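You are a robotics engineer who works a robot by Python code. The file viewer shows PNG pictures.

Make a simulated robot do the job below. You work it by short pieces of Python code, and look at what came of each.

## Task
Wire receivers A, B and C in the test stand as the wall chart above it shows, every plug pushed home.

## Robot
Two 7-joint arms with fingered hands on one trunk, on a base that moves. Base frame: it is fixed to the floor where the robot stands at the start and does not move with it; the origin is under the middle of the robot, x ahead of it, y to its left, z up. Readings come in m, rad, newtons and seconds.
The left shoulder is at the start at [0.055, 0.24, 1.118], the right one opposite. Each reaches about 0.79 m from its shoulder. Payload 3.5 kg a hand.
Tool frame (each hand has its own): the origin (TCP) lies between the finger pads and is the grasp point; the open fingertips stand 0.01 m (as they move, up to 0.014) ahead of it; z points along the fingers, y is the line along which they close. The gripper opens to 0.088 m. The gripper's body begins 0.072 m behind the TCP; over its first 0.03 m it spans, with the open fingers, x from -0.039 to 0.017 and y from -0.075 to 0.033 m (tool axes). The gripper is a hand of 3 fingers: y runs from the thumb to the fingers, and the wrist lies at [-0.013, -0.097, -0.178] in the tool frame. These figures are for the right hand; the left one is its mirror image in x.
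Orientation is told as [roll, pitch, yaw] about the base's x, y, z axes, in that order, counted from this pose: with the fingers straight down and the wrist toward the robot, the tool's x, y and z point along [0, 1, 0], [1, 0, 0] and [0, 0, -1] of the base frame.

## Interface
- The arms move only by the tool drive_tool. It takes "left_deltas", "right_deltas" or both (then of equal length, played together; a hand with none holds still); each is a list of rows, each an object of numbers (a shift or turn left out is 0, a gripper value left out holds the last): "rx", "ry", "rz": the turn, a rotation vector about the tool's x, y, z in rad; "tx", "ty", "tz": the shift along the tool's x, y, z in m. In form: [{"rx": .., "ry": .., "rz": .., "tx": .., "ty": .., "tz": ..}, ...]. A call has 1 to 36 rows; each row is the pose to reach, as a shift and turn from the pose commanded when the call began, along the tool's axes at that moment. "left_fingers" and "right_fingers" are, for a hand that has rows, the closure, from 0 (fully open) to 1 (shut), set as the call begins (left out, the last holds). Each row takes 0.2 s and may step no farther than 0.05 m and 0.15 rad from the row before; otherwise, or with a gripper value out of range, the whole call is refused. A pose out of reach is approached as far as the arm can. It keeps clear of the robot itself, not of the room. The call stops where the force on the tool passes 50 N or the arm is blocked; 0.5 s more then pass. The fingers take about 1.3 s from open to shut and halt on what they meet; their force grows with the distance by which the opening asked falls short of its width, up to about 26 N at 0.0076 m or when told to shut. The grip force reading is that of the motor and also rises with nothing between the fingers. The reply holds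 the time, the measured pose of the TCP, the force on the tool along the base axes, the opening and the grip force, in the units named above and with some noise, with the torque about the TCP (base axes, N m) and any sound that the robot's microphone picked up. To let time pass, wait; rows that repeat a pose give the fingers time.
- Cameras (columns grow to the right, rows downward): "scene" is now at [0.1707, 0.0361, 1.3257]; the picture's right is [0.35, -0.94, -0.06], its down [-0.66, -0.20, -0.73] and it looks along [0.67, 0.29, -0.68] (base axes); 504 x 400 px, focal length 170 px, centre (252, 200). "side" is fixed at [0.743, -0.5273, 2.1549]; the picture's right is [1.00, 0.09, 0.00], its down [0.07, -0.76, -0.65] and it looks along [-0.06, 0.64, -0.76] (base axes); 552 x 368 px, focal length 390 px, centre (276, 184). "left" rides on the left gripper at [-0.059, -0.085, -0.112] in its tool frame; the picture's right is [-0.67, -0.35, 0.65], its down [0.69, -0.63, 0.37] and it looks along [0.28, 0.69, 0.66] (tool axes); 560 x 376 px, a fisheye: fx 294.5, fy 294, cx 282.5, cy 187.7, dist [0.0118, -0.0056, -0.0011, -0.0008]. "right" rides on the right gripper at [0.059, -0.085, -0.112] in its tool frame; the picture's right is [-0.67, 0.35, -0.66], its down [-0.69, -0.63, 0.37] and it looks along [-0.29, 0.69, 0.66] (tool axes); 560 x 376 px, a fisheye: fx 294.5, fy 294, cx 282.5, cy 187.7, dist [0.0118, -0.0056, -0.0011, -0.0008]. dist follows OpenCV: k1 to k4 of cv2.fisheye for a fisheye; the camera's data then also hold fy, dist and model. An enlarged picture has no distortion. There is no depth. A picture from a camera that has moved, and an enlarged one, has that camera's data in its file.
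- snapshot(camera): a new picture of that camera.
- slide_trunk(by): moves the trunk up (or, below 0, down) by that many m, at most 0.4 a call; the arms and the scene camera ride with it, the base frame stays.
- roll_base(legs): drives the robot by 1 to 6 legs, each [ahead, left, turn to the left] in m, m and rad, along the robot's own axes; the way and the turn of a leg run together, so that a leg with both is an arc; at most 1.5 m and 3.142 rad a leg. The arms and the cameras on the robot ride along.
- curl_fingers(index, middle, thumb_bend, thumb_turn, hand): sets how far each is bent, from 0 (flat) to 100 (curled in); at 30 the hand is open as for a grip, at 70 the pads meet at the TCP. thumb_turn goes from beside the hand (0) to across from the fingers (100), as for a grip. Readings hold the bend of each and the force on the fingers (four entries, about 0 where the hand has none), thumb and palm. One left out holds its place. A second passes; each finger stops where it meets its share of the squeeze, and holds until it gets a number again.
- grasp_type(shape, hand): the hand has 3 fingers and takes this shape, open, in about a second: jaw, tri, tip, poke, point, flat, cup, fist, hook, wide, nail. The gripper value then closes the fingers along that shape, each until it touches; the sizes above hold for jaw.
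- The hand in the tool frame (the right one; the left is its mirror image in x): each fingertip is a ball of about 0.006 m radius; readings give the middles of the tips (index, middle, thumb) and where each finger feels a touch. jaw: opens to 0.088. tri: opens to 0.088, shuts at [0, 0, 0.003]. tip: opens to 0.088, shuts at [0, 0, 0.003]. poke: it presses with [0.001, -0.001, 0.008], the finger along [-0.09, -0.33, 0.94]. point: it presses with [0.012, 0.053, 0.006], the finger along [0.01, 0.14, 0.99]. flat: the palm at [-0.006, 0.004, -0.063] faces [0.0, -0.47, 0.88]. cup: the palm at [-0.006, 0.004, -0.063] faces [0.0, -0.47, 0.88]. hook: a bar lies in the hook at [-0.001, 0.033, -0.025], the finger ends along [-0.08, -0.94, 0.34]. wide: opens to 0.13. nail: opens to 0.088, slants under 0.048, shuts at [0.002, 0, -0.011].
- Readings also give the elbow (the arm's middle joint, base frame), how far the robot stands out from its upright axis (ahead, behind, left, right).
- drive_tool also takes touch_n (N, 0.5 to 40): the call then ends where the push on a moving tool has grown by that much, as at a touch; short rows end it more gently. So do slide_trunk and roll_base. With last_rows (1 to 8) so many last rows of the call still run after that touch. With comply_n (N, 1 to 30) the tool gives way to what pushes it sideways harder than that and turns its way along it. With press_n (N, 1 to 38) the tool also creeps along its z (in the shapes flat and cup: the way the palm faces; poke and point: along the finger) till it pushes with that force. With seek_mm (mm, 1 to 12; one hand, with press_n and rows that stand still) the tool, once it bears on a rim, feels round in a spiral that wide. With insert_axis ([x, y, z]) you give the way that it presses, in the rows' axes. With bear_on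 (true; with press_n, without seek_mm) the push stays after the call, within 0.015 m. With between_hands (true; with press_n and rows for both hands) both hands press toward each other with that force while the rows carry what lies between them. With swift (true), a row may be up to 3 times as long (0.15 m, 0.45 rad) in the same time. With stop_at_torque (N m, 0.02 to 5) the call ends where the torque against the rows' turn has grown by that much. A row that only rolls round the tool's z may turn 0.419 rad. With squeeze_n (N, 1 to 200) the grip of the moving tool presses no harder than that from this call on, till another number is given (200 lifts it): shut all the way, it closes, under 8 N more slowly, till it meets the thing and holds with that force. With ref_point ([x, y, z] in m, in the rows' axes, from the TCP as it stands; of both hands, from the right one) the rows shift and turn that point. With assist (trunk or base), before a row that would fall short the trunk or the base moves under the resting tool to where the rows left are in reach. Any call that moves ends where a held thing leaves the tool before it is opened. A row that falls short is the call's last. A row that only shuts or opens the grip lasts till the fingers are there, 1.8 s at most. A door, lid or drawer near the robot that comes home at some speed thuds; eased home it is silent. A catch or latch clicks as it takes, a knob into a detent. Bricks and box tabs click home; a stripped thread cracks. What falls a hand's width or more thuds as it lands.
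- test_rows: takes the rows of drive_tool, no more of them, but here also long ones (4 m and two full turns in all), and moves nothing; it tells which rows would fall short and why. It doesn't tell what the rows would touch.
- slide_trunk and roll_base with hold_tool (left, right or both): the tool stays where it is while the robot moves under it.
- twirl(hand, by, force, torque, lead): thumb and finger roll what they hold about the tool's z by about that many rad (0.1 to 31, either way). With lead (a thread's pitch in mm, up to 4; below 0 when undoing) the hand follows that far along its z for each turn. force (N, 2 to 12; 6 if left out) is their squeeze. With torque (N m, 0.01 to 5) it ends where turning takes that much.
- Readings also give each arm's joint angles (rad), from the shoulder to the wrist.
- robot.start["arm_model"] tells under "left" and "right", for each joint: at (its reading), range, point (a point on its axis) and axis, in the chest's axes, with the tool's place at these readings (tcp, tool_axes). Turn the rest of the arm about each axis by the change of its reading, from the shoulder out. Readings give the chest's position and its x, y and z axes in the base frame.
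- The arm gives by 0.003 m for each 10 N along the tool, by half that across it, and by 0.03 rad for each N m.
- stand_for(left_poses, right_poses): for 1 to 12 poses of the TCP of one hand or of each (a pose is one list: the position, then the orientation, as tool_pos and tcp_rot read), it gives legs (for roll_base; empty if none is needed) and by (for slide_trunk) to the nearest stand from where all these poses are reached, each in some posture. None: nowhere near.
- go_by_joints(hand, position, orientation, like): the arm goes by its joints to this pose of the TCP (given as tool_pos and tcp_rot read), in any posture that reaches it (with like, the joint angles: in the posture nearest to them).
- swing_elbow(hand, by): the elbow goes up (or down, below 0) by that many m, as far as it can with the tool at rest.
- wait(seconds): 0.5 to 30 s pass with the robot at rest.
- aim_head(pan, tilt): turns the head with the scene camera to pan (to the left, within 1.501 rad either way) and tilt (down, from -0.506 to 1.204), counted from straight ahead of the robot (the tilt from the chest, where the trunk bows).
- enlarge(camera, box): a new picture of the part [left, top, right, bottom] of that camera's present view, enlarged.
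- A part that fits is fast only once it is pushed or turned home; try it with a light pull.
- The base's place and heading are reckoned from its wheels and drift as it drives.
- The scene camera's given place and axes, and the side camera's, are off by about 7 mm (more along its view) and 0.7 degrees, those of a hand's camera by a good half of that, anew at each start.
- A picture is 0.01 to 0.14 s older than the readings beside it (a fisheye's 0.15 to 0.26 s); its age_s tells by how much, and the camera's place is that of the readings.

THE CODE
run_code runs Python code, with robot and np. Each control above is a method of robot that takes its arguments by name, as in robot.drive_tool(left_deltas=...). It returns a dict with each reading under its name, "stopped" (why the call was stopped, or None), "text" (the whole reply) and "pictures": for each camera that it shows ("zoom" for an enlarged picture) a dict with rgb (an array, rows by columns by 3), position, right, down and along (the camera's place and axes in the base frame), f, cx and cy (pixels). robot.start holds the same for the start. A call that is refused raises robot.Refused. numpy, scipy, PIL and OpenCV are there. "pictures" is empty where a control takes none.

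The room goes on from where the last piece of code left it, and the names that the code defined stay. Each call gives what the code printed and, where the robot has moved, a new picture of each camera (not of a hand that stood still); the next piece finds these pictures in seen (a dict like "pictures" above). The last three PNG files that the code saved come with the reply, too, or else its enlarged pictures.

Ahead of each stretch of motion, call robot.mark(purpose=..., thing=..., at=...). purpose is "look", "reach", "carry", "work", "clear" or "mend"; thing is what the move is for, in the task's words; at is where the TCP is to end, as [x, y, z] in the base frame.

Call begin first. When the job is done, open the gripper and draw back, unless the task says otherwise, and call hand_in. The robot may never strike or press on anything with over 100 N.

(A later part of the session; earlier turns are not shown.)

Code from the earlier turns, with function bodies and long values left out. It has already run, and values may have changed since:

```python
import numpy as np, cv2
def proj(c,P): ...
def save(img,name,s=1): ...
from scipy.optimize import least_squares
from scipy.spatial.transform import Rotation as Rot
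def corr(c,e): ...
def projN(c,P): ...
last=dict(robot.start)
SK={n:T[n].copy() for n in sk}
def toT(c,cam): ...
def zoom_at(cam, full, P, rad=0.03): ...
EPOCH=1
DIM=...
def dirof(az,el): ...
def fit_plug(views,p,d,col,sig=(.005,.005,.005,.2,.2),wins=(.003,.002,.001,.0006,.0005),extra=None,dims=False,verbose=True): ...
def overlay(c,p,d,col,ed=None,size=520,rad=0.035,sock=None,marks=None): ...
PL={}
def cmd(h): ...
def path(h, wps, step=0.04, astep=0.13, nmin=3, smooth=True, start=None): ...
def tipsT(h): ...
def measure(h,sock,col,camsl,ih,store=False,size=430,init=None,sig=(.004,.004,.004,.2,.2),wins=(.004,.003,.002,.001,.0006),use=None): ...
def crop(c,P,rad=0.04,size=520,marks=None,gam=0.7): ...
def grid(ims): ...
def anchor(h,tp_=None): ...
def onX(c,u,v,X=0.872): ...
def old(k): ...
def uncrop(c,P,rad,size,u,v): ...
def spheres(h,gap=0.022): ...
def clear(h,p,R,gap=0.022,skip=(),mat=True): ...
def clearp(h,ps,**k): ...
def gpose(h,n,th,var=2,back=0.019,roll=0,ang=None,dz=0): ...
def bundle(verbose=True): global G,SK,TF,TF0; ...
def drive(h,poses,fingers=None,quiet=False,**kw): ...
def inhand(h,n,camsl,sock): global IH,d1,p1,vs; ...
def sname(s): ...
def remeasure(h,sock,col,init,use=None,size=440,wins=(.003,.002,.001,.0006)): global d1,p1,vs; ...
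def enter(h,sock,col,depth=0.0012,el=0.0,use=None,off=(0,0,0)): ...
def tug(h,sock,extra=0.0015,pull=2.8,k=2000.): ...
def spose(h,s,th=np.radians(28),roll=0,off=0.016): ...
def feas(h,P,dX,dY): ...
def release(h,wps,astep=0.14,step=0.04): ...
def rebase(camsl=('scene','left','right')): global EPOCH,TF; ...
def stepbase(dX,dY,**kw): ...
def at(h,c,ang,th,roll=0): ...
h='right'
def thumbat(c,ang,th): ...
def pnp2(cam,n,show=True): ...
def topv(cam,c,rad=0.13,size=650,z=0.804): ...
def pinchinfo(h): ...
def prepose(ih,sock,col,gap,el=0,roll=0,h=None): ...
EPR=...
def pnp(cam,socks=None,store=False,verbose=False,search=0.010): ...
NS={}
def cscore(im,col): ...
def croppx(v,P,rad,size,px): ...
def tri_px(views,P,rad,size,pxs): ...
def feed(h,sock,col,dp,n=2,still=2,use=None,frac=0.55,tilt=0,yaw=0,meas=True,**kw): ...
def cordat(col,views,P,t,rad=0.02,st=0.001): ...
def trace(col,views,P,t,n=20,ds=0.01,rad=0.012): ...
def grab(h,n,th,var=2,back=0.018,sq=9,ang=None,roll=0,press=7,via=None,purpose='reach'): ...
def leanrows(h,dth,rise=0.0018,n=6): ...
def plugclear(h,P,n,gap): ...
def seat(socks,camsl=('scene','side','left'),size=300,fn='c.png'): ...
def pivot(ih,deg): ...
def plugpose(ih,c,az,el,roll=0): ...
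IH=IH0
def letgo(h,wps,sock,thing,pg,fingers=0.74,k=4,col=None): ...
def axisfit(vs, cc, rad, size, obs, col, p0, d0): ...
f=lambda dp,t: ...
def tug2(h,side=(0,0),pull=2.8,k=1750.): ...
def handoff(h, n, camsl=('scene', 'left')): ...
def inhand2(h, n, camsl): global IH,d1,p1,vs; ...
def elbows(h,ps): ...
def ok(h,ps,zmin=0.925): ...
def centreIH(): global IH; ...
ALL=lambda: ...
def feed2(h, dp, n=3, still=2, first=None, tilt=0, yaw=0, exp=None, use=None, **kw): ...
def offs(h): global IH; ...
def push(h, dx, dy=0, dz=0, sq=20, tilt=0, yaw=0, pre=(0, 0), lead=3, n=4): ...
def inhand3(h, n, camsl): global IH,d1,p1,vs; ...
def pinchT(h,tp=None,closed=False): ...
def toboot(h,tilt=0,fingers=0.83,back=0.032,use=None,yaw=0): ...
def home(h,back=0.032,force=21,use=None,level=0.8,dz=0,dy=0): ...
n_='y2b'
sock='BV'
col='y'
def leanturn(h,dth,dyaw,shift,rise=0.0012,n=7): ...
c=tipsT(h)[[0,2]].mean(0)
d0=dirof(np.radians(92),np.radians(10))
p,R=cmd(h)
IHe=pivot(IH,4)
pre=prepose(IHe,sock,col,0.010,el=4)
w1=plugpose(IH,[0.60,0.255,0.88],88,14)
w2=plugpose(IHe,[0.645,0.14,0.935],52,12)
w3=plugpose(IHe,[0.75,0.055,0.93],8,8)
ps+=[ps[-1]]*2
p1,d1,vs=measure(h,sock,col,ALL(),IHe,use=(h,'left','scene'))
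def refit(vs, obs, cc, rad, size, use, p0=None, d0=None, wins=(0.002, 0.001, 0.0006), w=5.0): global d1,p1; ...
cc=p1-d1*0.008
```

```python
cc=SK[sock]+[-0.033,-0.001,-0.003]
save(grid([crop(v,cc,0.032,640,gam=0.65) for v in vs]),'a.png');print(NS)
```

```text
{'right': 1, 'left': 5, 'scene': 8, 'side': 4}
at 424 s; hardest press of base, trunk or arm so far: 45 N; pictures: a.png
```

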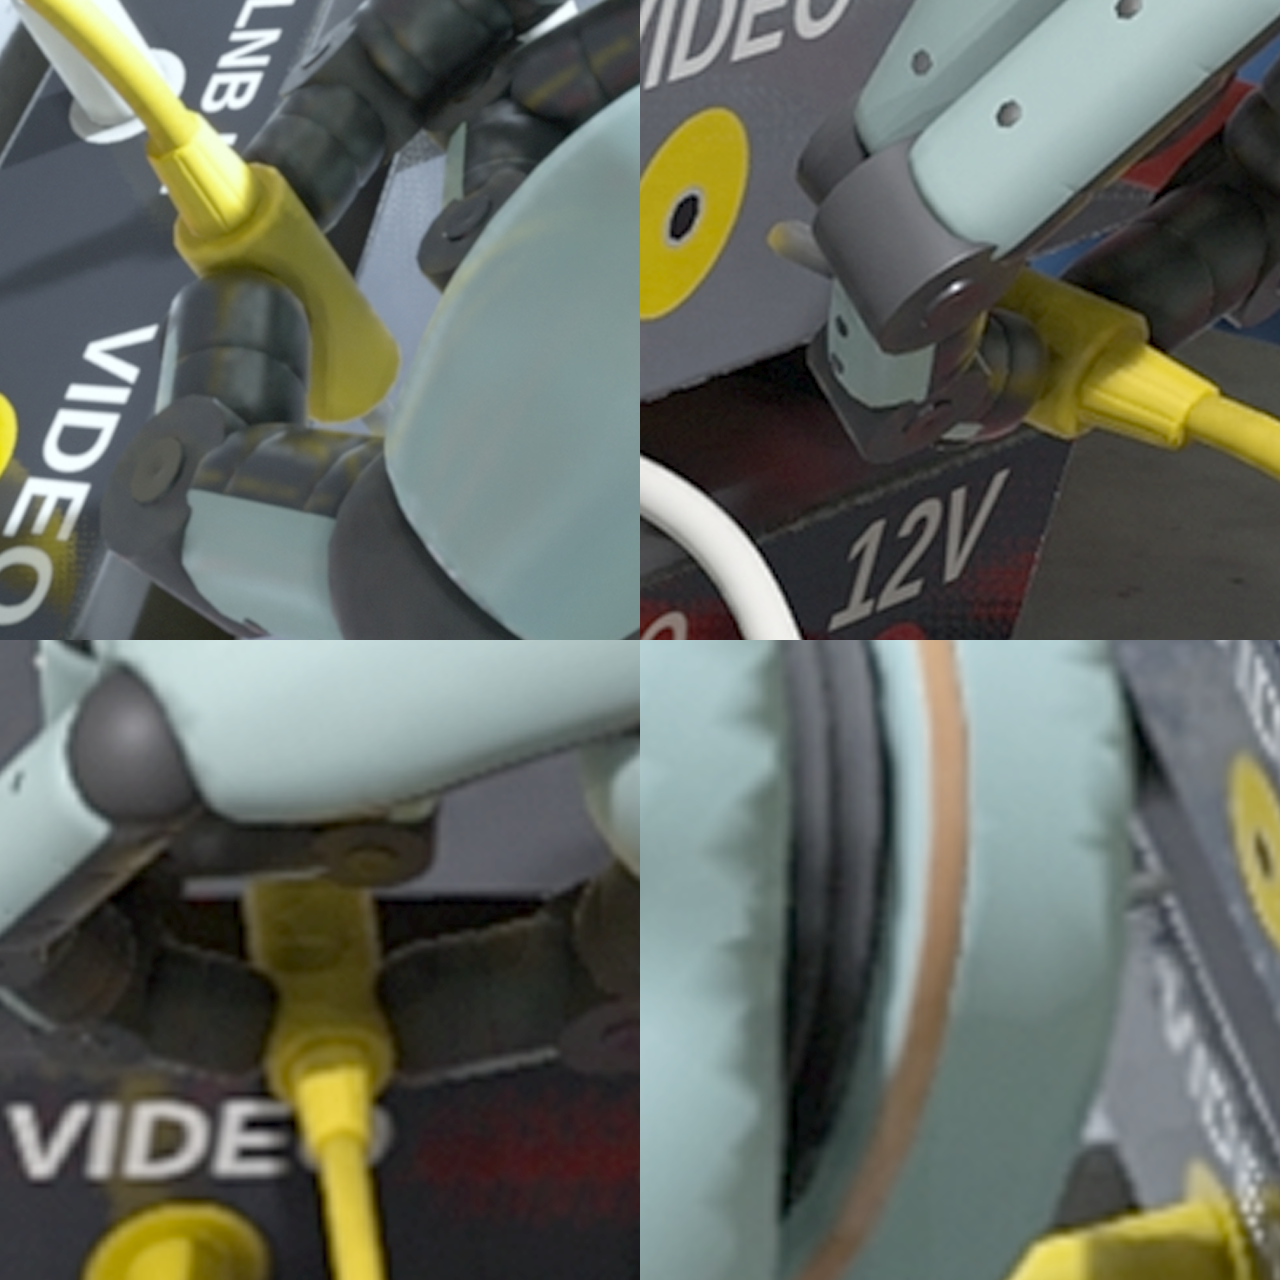

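```python
def axisfit(vs,cc,rad,size,obs,col,p0,d0):
    # obs: (view index, feature, px); features: tip, sh, rear, boot, or 'ax' for any point on the axis
    m=DIM[col]
    def f(x):
        d=dirof(x[3],x[4]);S=dict(tip=m['Lp']-0.0008,sh=0,rear=-m['L'],boot=-m['L']-x[5]);r=[]
        for i,k,px in obs:
            v=vs[i];u=croppx(v,cc,rad,size,px);sc=((x[:3]-v['position'])@v['along'])/v['f']*1000
            if k=='ax':
                a,b=proj(v,x[:3]),proj(v,x[:3]-0.03*d);t=(b-a)/np.linalg.norm(b-a);r+=[(t[0]*(u-a)[1]-t[1]*(u-a)[0])*sc]
            else: r+=list((proj(v,x[:3]+d*S[k])-u)*sc)
        return np.r_[r,(x[5]-0.0098)*300]
    s=least_squares(f,np.r_[p0,np.arctan2(d0[1],d0[0]),np.arcsin(d0[2]),0.0098],x_scale=[.001,.001,.001,.05,.05,.001]);x=s.x;d=dirof(x[3],x[4])
    print(x[:3],np.degrees(x[3:5]),x[5],'res',np.round(s.fun,1),'tip-socket',np.round((x[:3]+d*m['Lp']-SK[sock])*1000,1));return x[:3],d
p1,d1=axisfit(vs,cc,0.032,640,[(1,'tip',(138,236)),(1,'rear',(462,368)),(1,'boot',(558,415)),(2,'rear',(331,418)),(2,'boot',(338,485)),(2,'ax',(310,260)),(2,'ax',(318,325)),(3,'ax',(500,248))],col,p1,d1)
save(grid([overlay(v,p1,d1,col,None,size=450,rad=0.04,sock=sock) for v in vs]),'a.png')
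```

```text
[0.8483 0.0483 0.9207] [-1.1491  5.7767] 0.010311462511419102 res [ 0.3 -0.2 -0.3 -0.2 -0.5 -1.1 -0.1  0.3  0.4  1.1 -0.4 -0.2  0.3  0.2] tip-socket [-10.7  -0.5   0.6]
at 424 s; hardest press of base, trunk or arm so far: 45 N; pictures: a.png
```

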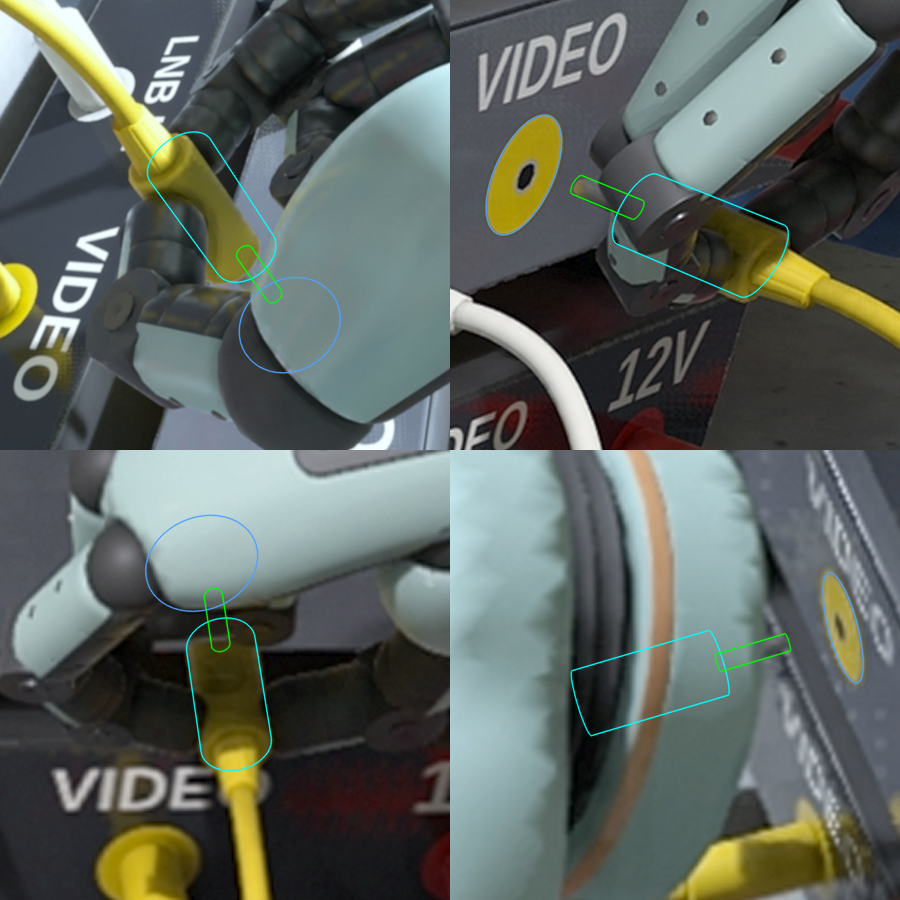

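```python
import sys
XF=0.872
def ortho(v,y,z,hw,hh,res=0.0002,X=None):
    ys=y-np.arange(-round(hw/res),round(hw/res)+1)*res;zs_=z-np.arange(-round(hh/res),round(hh/res)+1)*res;Y_,Z_=np.meshgrid(ys,zs_)
    uv=(projN(v,np.c_[np.full(Y_.size,XF if X is None else X),Y_.ravel(),Z_.ravel()])-0.5).reshape(*Y_.shape,2).astype(np.float32)
    H_,W_=v['rgb'].shape[:2];inside=(uv[...,0]>0)&(uv[...,0]<W_-1)&(uv[...,1]>0)&(uv[...,1]<H_-1)
    return cv2.remap(np.ascontiguousarray(v['rgb']),uv[...,0],uv[...,1],cv2.INTER_LINEAR),inside
def facemap(cam,res=0.0005):
    e=pnp(cam);full=toT(robot.snapshot(camera=cam)['pictures'][cam],cam);rows=[]
    for z in(1.11,1.01,0.91,0.81):
        row=[]
        for y in np.arange(0.39,-0.3,-0.1):
            zz=zoom_at(cam,full,np.array([XF,y,z]),0.075)
            row.append(ortho(corr(toT(zz,cam),e),y,z,0.05,0.05,res)[0][:-1,:-1] if zz is not None else np.zeros((200,200,3),np.uint8))
        rows.append(np.hstack(row))
    im=np.vstack(rows).copy()
    for y in np.arange(0.4,-0.26,-0.05): j=int((0.44-y)/res);cv2.line(im,(j,0),(j,8),(0,255,255),1);cv2.putText(im,'%.2f'%y,(j-14,20),0,0.35,(0,255,255),1)
    for z in np.arange(1.15,0.78,-0.05): i=int((1.16-z)/res);cv2.line(im,(0,i),(8,i),(0,255,255),1);cv2.putText(im,'%.2f'%z,(10,i+4),0,0.35,(0,255,255),1)
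    return im
save(facemap('scene'),'a.png');save(facemap('left'),'b.png')
```

```text
at 424 s; hardest press of base, trunk or arm so far: 45 N; pictures: a.png, b.png
```

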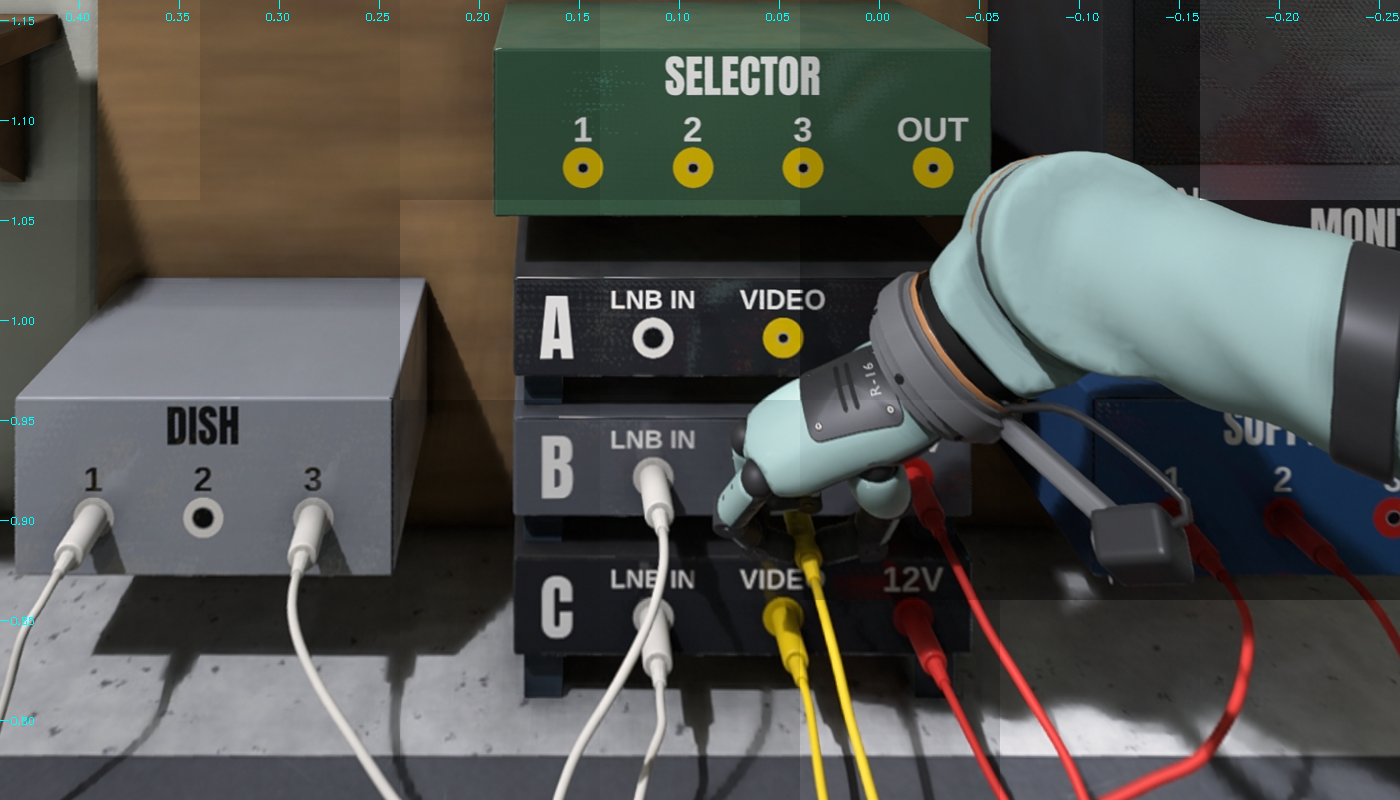

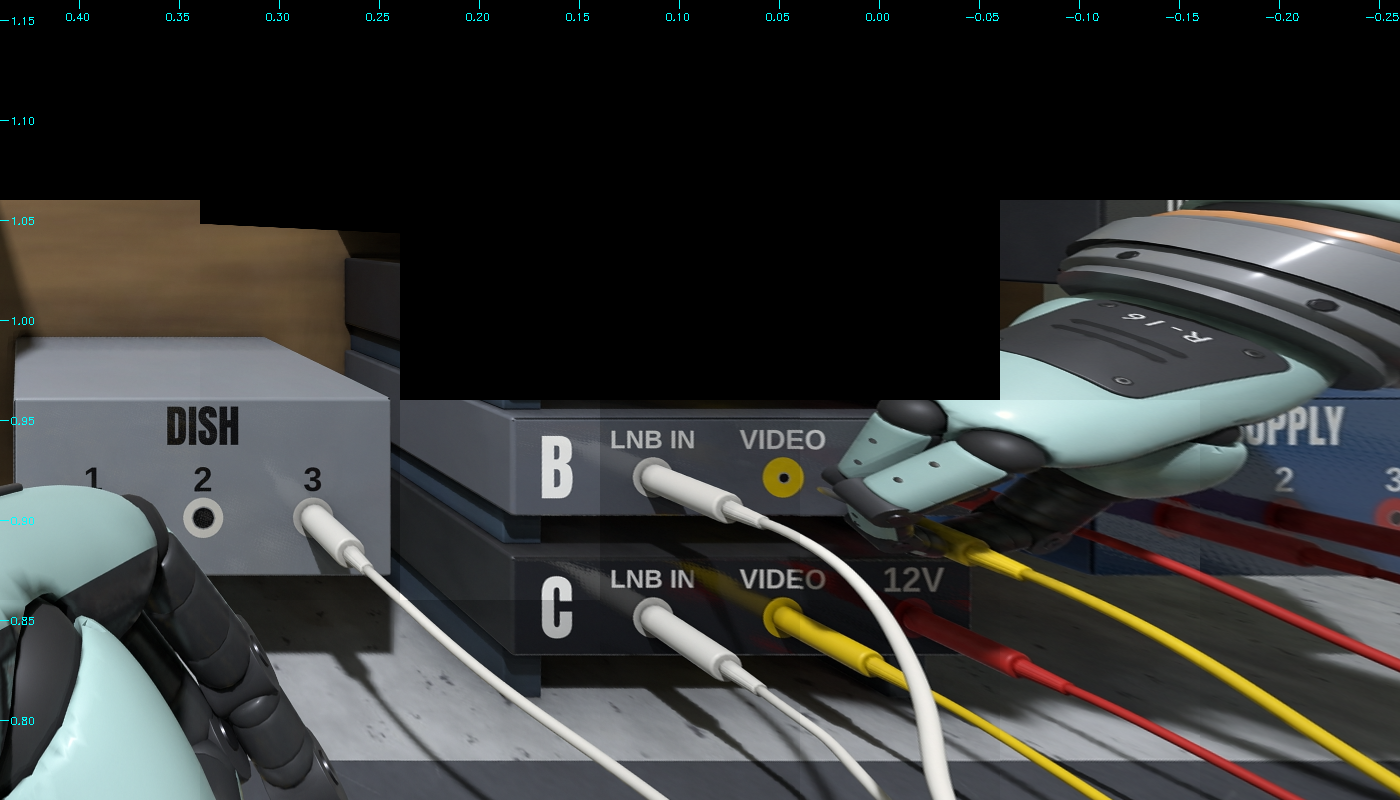

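```python
RES=0.00025
def gray(im): return np.asarray(im,np.float32).min(2) 
LM={}
def cut(cam,y,z,hw,hh,e):
    full=toT(robot.snapshot(camera=cam)['pictures'][cam],cam);v=corr(toT(zoom_at(cam,full,np.array([XF,y,z]),0.03),cam),e);return gray(ortho(v,y,z,hw,hh,RES)[0])
es=pnp('scene')
def addlm(name,src,dy,dz,hw,hh,socks,signs=None):
    t=cut('scene',SK[src][1]+dy,SK[src][2]+dz,hw,hh,es)
    for i,s in enumerate(socks): LM[s+name]=(SK[s][1]+dy,SK[s][2]+dz,t,-1 if s[0]=='D' and src[0]!='D' else 1)
addlm('lnb','AL',0.0085,0.0192,0.0145,0.0065,['AL','BL','CL']);addlm('in','AL',-0.0135,0.0192,0.0095,0.0065,['AL','BL','CL'])
addlm('vid','AV',0.011,0.0192,0.012,0.0065,['AV','BV','CV']);addlm('deo','AV',-0.011,0.0192,0.012,0.0065,['AV','BV','CV'])
addlm('12v','CP',0,0.0192,0.017,0.0075,['AP','BP','CP'])
for k in '123': addlm('n','S'+k,0,0.0195,0.0075,0.0075,['S'+k,'D'+k,'P'+k])
addlm('out','SO',0,0.0195,0.0195,0.0075,['SO'])
for k in 'ABC': addlm('big',k+'L',0.0485,0.005,0.011,0.018,[k+'L'])
addlm('sel','S2',-0.005,0.046,0.021,0.0115,['S2']);addlm('tor','S3',0.009,0.046,0.02,0.0115,['S3']);addlm('dish','D2',0,0.046,0.02,0.0115,['D2'])
def labels(cam,e0=np.zeros(6),mg=0.006,thr=0.84,verbose=False):
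    full=toT(robot.snapshot(camera=cam)['pictures'][cam],cam);zs=[];out={};txt=''
    for n,(y,z,t,sg) in LM.items():
        P=np.array([XF,y,z]);d=P-full['position'];dist=np.linalg.norm(d)
        if d[0]/dist<(0.1 if cam=='side' else 0.2): continue
        hh,hw=(np.array(t.shape)-1)/2*RES+mg;got=None
        for v in zs:
            im,ins=ortho(corr(v,e0),y,z,hw,hh,RES)
            if ins.all(): got=(v,im);break
        if got is None:
            zz=zoom_at(cam,full,P,0.036)
            if zz is None: continue
            v=toT(zz,cam);zs.append(v);im,ins=ortho(corr(v,e0),y,z,hw,hh,RES)
            if ins.mean()<0.9: continue
            got=(v,im)
        v,im=got;s=cv2.matchTemplate(cv2.GaussianBlur(gray(im),(0,0),1.2),cv2.GaussianBlur(t,(0,0),1.0),cv2.TM_CCOEFF_NORMED)*sg
        i,j=np.unravel_index(s.argmax(),s.shape)
        if s[i,j]<thr or i in(0,s.shape[0]-1) or j in(0,s.shape[1]-1): continue
        q=lambda a,b,c:0.5*(a-c)/(a-2*b+c);di=i+q(s[i-1,j],s[i,j],s[i+1,j])-(s.shape[0]-1)/2;dj=j+q(s[i,j-1],s[i,j],s[i,j+1])-(s.shape[1]-1)/2
        Q=np.array([XF,y-dj*RES,z-di*RES]);c=corr(full,e0);dd_=Q-c['position'];dd_=np.array([dd_@c['right'],dd_@c['down'],dd_@c['along']]);out[n]=(P,dd_/np.linalg.norm(dd_))
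        txt+=' %s(%.1f,%.1f;%.2f)'%(n,-dj*RES*1000,-di*RES*1000,s[i,j])
    if verbose: print(cam,len(zs),txt)
    return out
import time
for cam in('scene','left','side','right'):
    t0=time.time();o=labels(cam,pnp(cam),verbose=True);print(round(time.time()-t0,1))
```

```text
scene 8  ALlnb(-0.0,0.0;1.00) BLlnb(-0.0,-0.0;0.98) ALin(0.0,0.0;1.00) BLin(0.0,-0.1;0.99) AVvid(0.0,0.0;1.00) CVvid(-0.0,0.2;0.98) AVdeo(0.0,-0.0;1.00) CP12v(-0.0,0.0;1.00) S1n(-0.0,0.0;1.00) D1n(-0.2,0.2;0.98) S2n(-0.0,0.0;1.00) D2n(-0.1,0.2;0.98) P2n(-0.1,0.3;0.92) S3n(-0.0,-0.0;1.00) D3n(0.1,0.2;0.97) SOout(-0.0,0.0;1.00) ALbig(0.0,0.1;1.00) BLbig(0.0,-0.0;1.00) CLbig(-0.0,0.0;1.00) S2sel(-0.0,0.0;1.00) S3tor(-0.0,-0.0;1.00) D2dish(-0.0,0.0;0.99)
10.2
left 7  BLlnb(-0.0,-0.0;0.98) CLlnb(-0.1,0.1;0.96) BLin(0.0,-0.1;0.99) CLin(-0.1,-0.0;0.93) BVvid(-0.0,-0.0;0.99) CVvid(-0.2,0.0;0.99) BVdeo(-0.0,0.0;0.99) CVdeo(-0.1,0.1;0.86) CP12v(-0.1,-0.0;0.98) D2n(-0.1,0.0;0.99) P2n(0.1,0.5;0.92) D3n(0.0,0.0;0.99) P3n(0.2,0.3;0.99) ALbig(0.0,-0.0;1.00) BLbig(0.0,-0.1;0.99) CLbig(-0.0,-0.2;0.99) D2dish(-0.0,-0.2;0.98)
14.4
side 5  AP12v(0.3,-0.4;0.92) BP12v(0.4,-0.6;0.86) S1n(-0.2,-0.1;0.92) P1n(0.6,-0.1;0.93) S2n(-0.2,0.1;0.90) D2n(0.4,-0.8;0.86) S3n(-0.2,-0.0;0.90) P3n(0.8,-0.2;0.90) SOout(-0.0,0.1;0.93) ALbig(0.1,-0.4;0.94) BLbig(0.4,-0.7;0.95) S2sel(-0.3,-0.0;0.92) S3tor(-0.3,0.1;0.94)
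10.1
right 11  CLlnb(-2.0,-1.2;0.99) CVvid(-2.1,-1.1;0.99) CVdeo(-2.1,-1.0;0.92) CP12v(-2.4,-1.2;0.89) D1n(-1.7,-1.4;0.98) D2n(-1.6,-1.3;0.93) D3n(-1.4,-1.3;0.98) CLbig(-2.0,-1.4;0.99) D2dish(-1.0,-1.5;0.97)
19.5
at 424 s; hardest press of base, trunk or arm so far: 45 N; pictures: 12668_zoom.png, 12669_zoom.png, 12670_zoom.png
```

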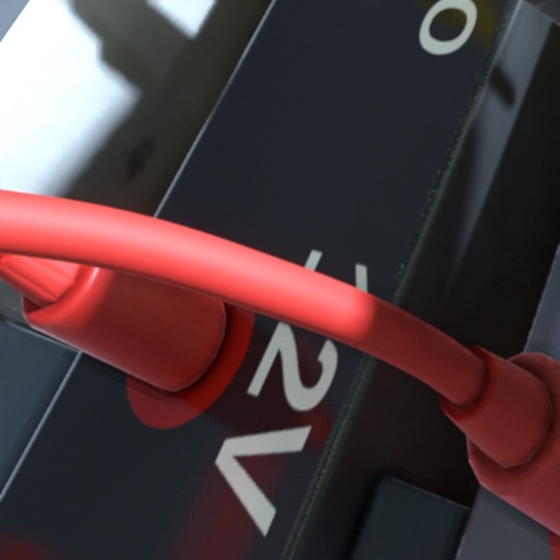

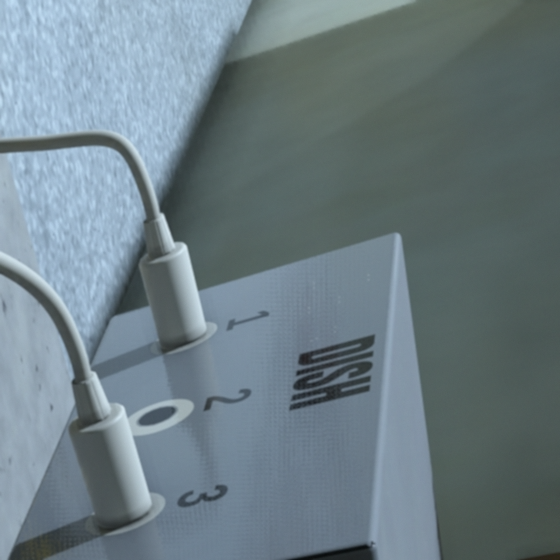

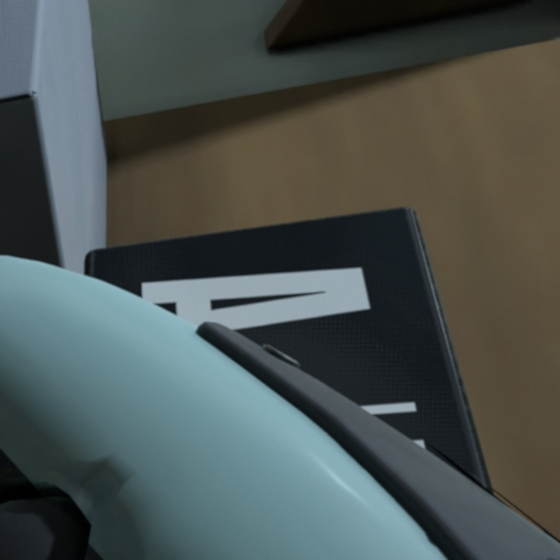

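```python
pnp_rings=pnp;PC={}
for k in('P1','P2','P3'):
    y,z,t,sg=LM[k+'n'];LM[k+'n']=(y,z+0.0003,t,sg);SK[k]=SK[k]+[0,0,0.0003]
def pnp(cam,socks=None,store=False,verbose=False,search=0.010):
    key=(cam,last['time'],EPOCH)
    if key in PC: return PC[key]
    base=toT(robot.snapshot(camera=cam)['pictures'][cam],cam);M=np.array([base['right'],base['down'],base['along']]).T
    e0=np.zeros(6);sg=np.array([.0015,.0015,.0015,.003,.003,.003])
    if cam in EPR and (EPR[cam][0] is None or np.abs(EPR[cam][0]-np.array(last[cam+'_joint angles'])).max()<0.004): e0=EPR[cam][1];sg=sg*0.6
    o=labels(cam,e0,mg=0.007);NS[cam]=len(o)
    if not o: PC[key]=e0;return e0
    P=np.array([a[0] for a in o.values()]);O=np.array([a[1] for a in o.values()])
    def f(e):
        d=(P-base['position']-M@e[:3])@(M@Rot.from_rotvec(e[3:]).as_matrix());ds=np.linalg.norm(d,axis=1)[:,None]
        return np.r_[((d/ds-O)*ds/0.00015).ravel(),(e-e0)/sg]
    s=least_squares(f,e0,loss='soft_l1',x_scale=.001)
    if cam in('left','right') and len(P)>=4: EPR[cam]=(np.array(last[cam+'_joint angles']),s.x)
    if verbose: print(cam,'pnp',len(o),np.round(s.x*1000,1),'res mm %.2f'%(np.std(s.fun[:-6])*0.15))
    PC[key]=s.x;return s.x
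t0=time.time()
for cam in ALL(): pnp(cam,verbose=True)
print(time.time()-t0)
pm_,dm_=p1,d1
p1,d1,vs=measure(h,sock,col,ALL(),None,init=(pm_,dm_),use=(h,'left'),wins=(.001,.0006));offs(h)
```

```text
right pnp 9 [ 0.9 -0.7  2.3  1.7 -0.1  1.5] res mm 0.06
left pnp 17 [ 1.3 -1.2 -1.  -0.8 -1.3 -2. ] res mm 0.05
scene pnp 22 [ 0.7 -0.3  0.4 -0.4 -1.8 -2. ] res mm 0.04
side pnp 14 [-1.6  0.5 -3.   0.6  0.9 -0.3] res mm 0.04
35.6609320640564
fit p [0.8482 0.0481 0.9202] az -2.6 el 6.5 n [30, 18] sd mm [0.24 0.32 0.26] deg [1.  0.8] 
tip-socket mm [-10.9  -1.1   0.3] shoulder [-23.8  -0.5  -1.1] in hand [-0.0161  0.0022 -0.006 ] [-0.9572  0.0331  0.2876]
pinch 19.1 mm behind shoulder; axis-pinch [-0.2  0.2 -0.7] theta 16.6 yaw 1.7
axis-pinch (table) [-0.1  0.2  0.7] pinch-socket [-42.7   0.1  -4. ]
at 424 s; hardest press of base, trunk or arm so far: 45 N; pictures: a.png
```

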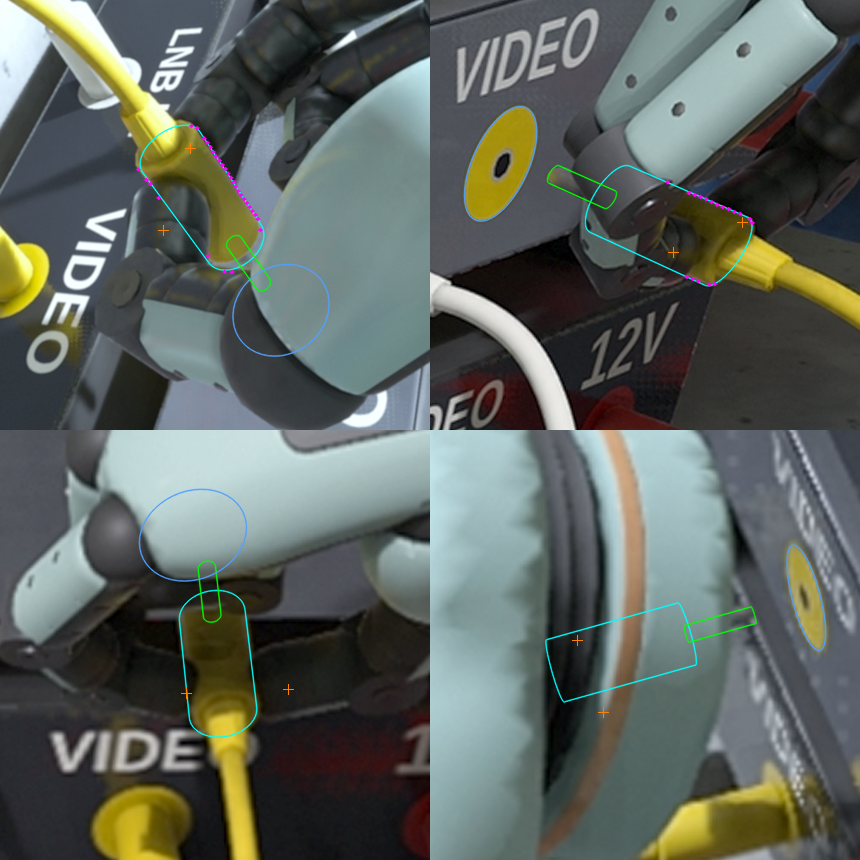

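```python
p1=(p1+pm_)/2;d1=(d1+dm_)/np.linalg.norm(d1+dm_)
enter(h,sock,col,depth=0.0015,el=3.5,use=(h,'left'))
```

```text
clearance 7.6 mm midPIP-rec row 0/1
t 425.8 right p [0.8472 0.0476 0.9096] F [-0.8  0.8 -0.8] w 0.0062 g 9.4 ff [9.1, 0.0, 0.1, 0.0, 9.0, 0.0] q [ 1.63  0.92 -1.12  1.31  2.14 -1.14 -0.69] stop: None
  >> hardest press of base, trunk or arm so far: 45 N | stops so far: 1
[[0.0031, 0.0074, -0.0104], [-0.0074, -0.002, -0.0491], [0.0023, -0.0107, -0.012]] [[0.0022, 0.0035, -0.0099], None, [0.0021, -0.0069, -0.0104]]
fit p [0.8608 0.0484 0.9208] az -2.3 el 3.2 n [37, 18] sd mm [0.26 0.31 0.27] deg [1.  0.8] 
tip-socket mm [ 1.8 -0.7  0.2] shoulder [-11.2  -0.2  -0.5] in hand [-0.0166  0.0014 -0.0057] [-0.9535  0.007   0.3013]
at 426 s; hardest press of base, trunk or arm so far: 45 N; pictures: scene, right, side, a.png
```

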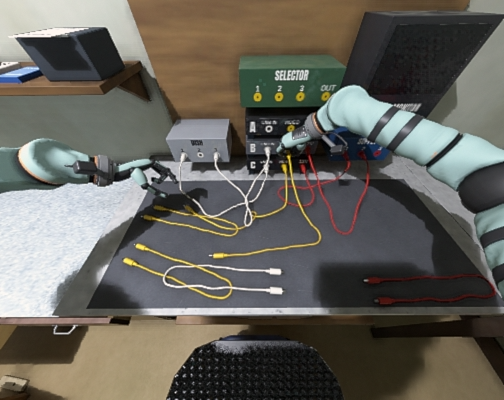

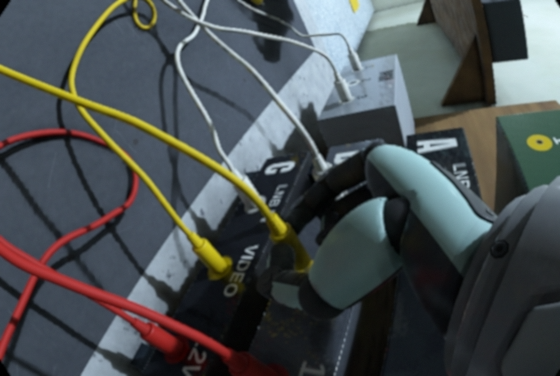

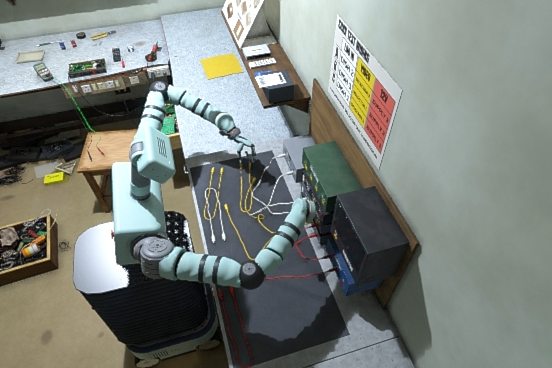

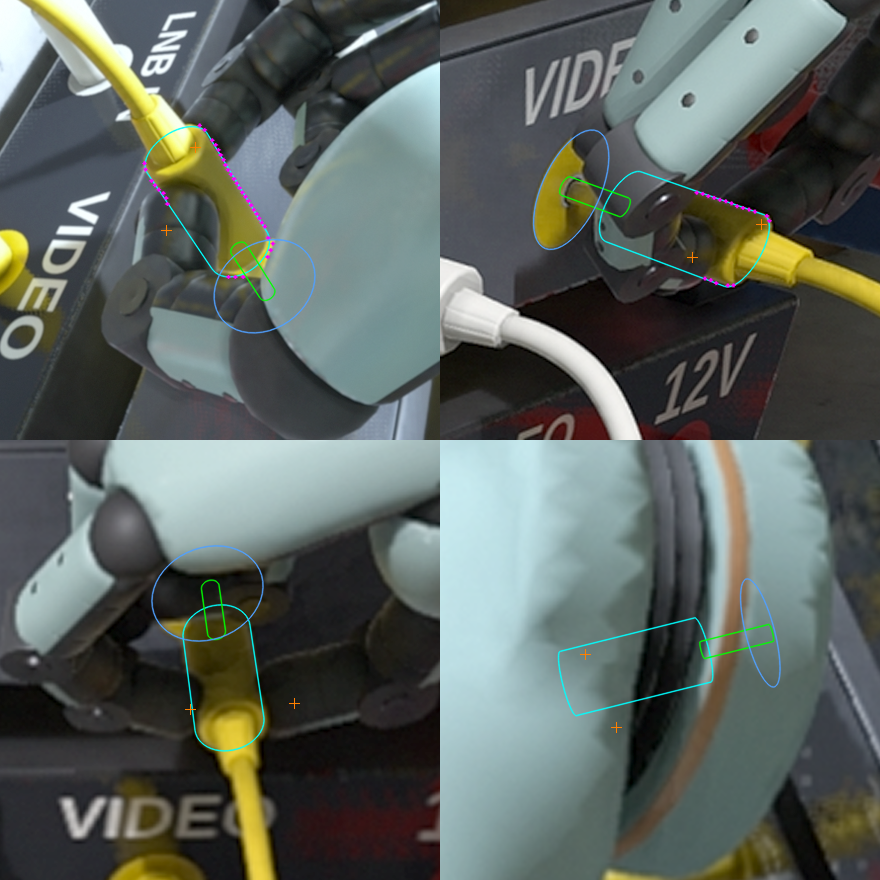

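```python
F0=[0.8]
r=feed2(h,[0.007,-0.0005,0.0012],n=3,still=1,tilt=4,use=(h,'left'));offs(h)
```

```text
clear (np.float64(0.008556925833731362), 'midPIP', 'rec')
t 427.0 right p [0.855  0.048  0.9108] F [-3.4  1.3 -1.2] w 0.0063 g 10.0 ff [11.2, 0.0, 0.1, 0.0, 9.3, 0.0] q [ 1.62  0.93 -1.11  1.34  2.08 -1.08 -0.71] stop: None
  >> hardest press of base, trunk or arm so far: 45 N | stops so far: 1
[[0.0031, 0.0074, -0.0104], [-0.0074, -0.002, -0.0491], [0.0023, -0.0107, -0.012]] [[0.0009, 0.0044, -0.0087], None, [0.0019, -0.0074, -0.011]]
fit p [0.8654 0.0485 0.9212] az -0.3 el 1.0 n [33, 19] sd mm [0.24 0.31 0.24] deg [1.  0.7] 
tip-socket mm [ 6.4 -0.2  0.1] shoulder [-6.6 -0.1 -0.1] in hand [-0.0137  0.0009 -0.0052] [-0.9164  0.037   0.3985]
pinch 17.1 mm behind shoulder; axis-pinch [-0.2  0.2 -0.6] theta 23.4 yaw 1.9
axis-pinch (table) [-0.   0.2  0.6] pinch-socket [-23.7  -0.2  -1.1]
at 427 s; hardest press of base, trunk or arm so far: 45 N; pictures: scene, right, side, a.png
```

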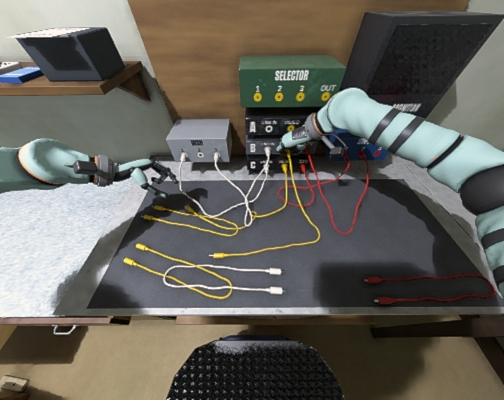

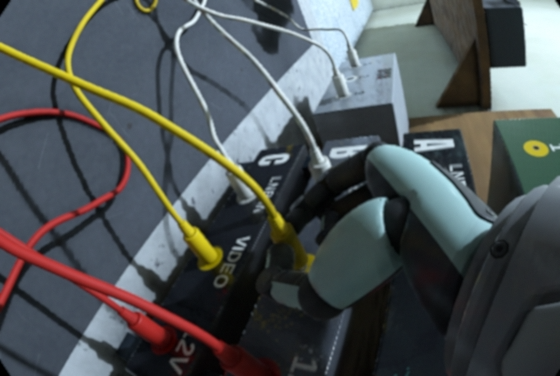

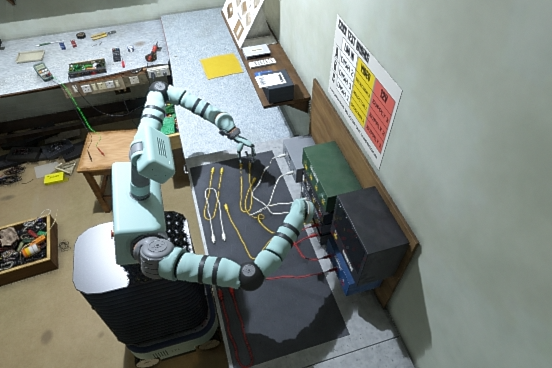

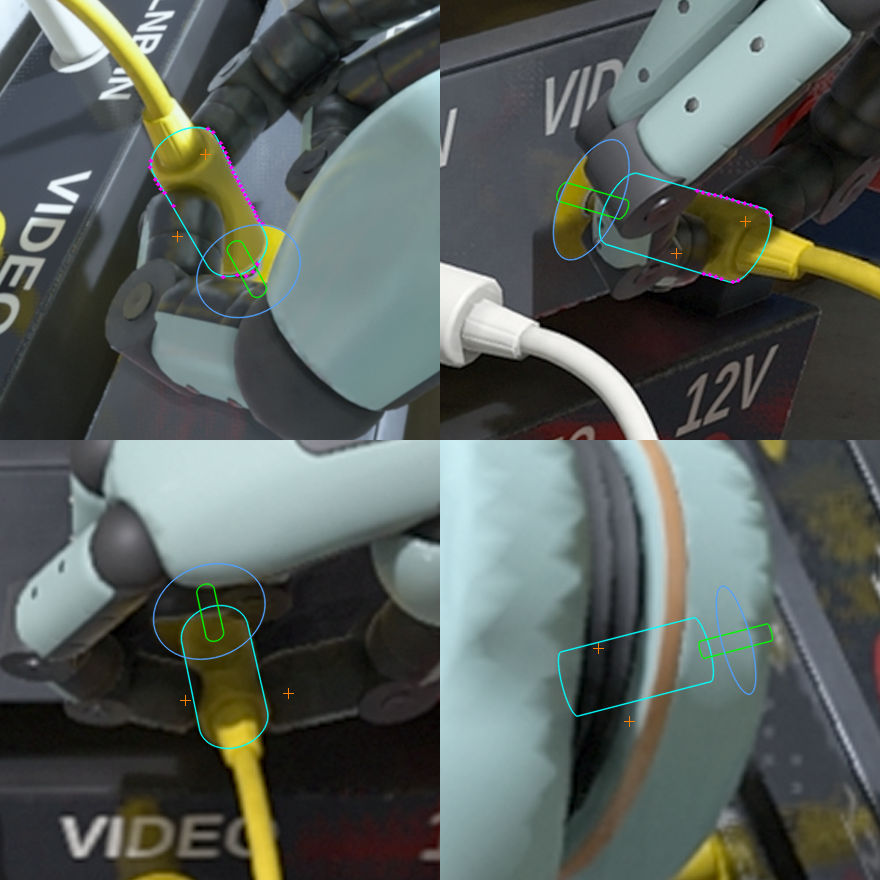

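```python
toboot(h,tilt=2,use=(h,'left'))
```

```text
move [-16.4   0.7   0.5]
clearance 9.8 mm midPIP-rec row 0/7
t 429.0 right p [0.8393 0.0499 0.9116] F [ 0.2 -0.5  0.3] w 0.0163 g 0.0 ff [0.0, 0.1, 0.0, 0.1, 0.0, 0.0] q [ 1.6   0.99 -1.12  1.46  2.   -1.03 -0.65] stop: None
  >> hardest press of base, trunk or arm so far: 45 N | stops so far: 1
fit p [0.8655 0.0491 0.9212] az 1.0 el 2.3 n [24, 15] sd mm [0.23 0.25 0.16] deg [1.2 1.1] 
tip-socket mm [6.5 0.7 0.4] shoulder [-6.5  0.5 -0.1] in hand [-0.0278  0.0003  0.0031] [-0.9108  0.0612  0.4083]
shut tips would be off by [-1.   0.6  1. ]
at 429 s; hardest press of base, trunk or arm so far: 45 N; pictures: scene, right, side, a.png
```

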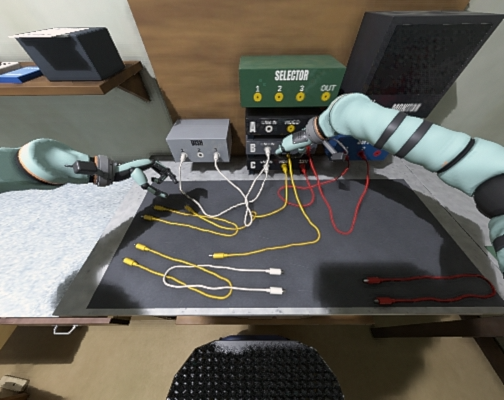

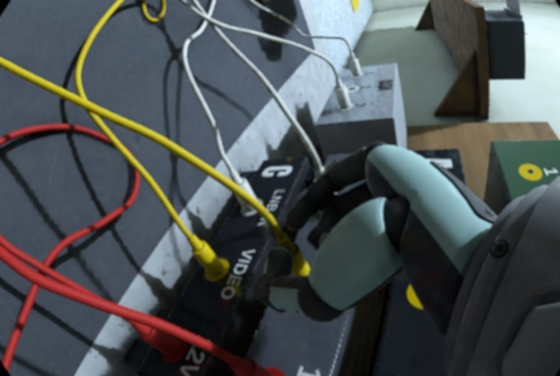

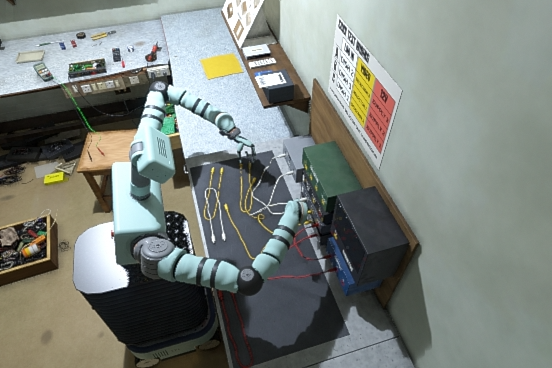

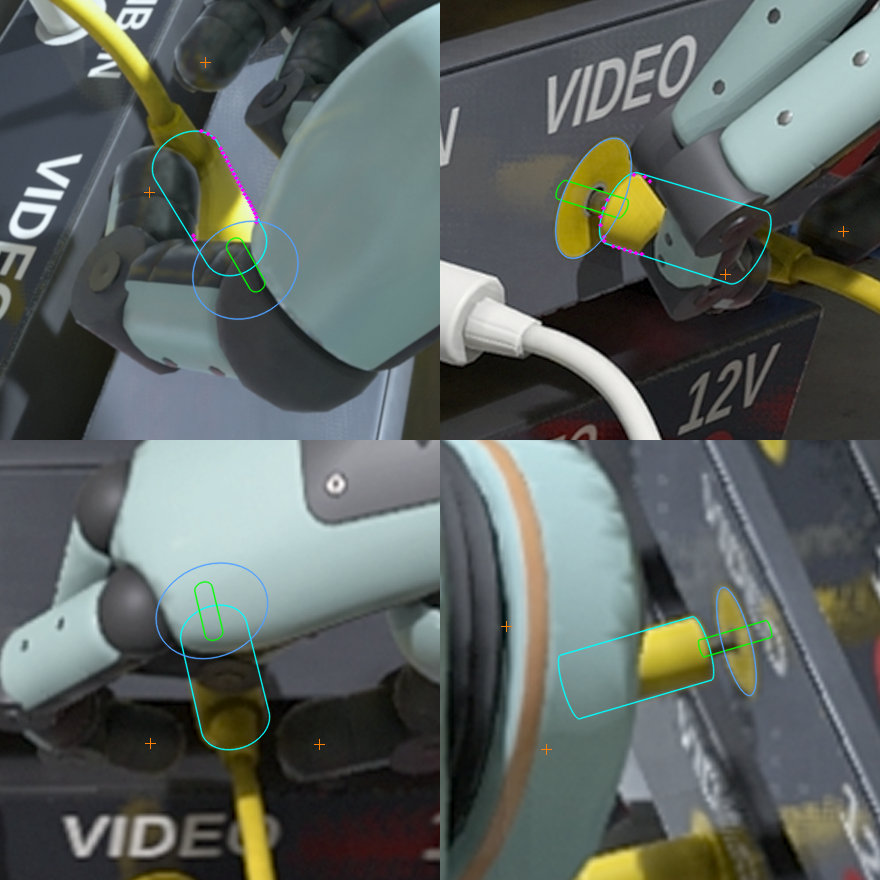

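```python
r=home(h,force=11,use=(h,'left','side'),level=0.7)
```

```text
centre [ 1.  -0.6 -1. ] push 13.8 level [0.  0.4 0.9]
t 430.3 right p [0.8393 0.0493 0.9108] F [0.1 1.  0.2] w 0.0015 g 6.6 ff [6.5, 0.0, 0.0, 0.0, 5.9, 0.0] q [ 1.6   0.99 -1.12  1.46  2.   -1.03 -0.65] stop: None
  >> hardest press of base, trunk or arm so far: 45 N | stops so far: 1
[[ 0.0032  0.0053 -0.0093]
 [ 0.0017 -0.0096 -0.0119]] [[0.0006, 0.0013, -0.0069], None, [0.0007, -0.0045, -0.009]]
clearance 11.0 mm midPIP-rec row 5/7
t 431.8 right p [0.8478 0.0517 0.9125] F [-13.9   0.5  -0.2] w 0.0027 g 8.0 ff [18.9, 0.1, 0.0, 0.0, 11.6, 0.1] q [ 1.61  0.95 -1.11  1.39  2.03 -1.05 -0.69] stop: None
  >> heard: snap | hardest press of base, trunk or arm so far: 45 N | stops so far: 1
[[0.0032, 0.0043, -0.0111], [-0.007, -0.0019, -0.0488], [0.0025, -0.0095, -0.0123]] [[-0.0004, 0.0016, -0.0069], None, [0.0025, -0.0057, -0.01]]
fit p [0.8742 0.0484 0.9225] az -5.6 el 7.6 n [16, 18, 28] sd mm [0.11 0.29 0.27] deg [1.6 1.4] 
tip-socket mm [15.1 -1.4  2.9] shoulder [ 2.2 -0.2  1.2] in hand [-0.0282 -0.0022  0.0029] [-0.9451 -0.0542  0.3222]
at 432 s; hardest press of base, trunk or arm so far: 45 N; pictures: scene, right, side, a.png
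```

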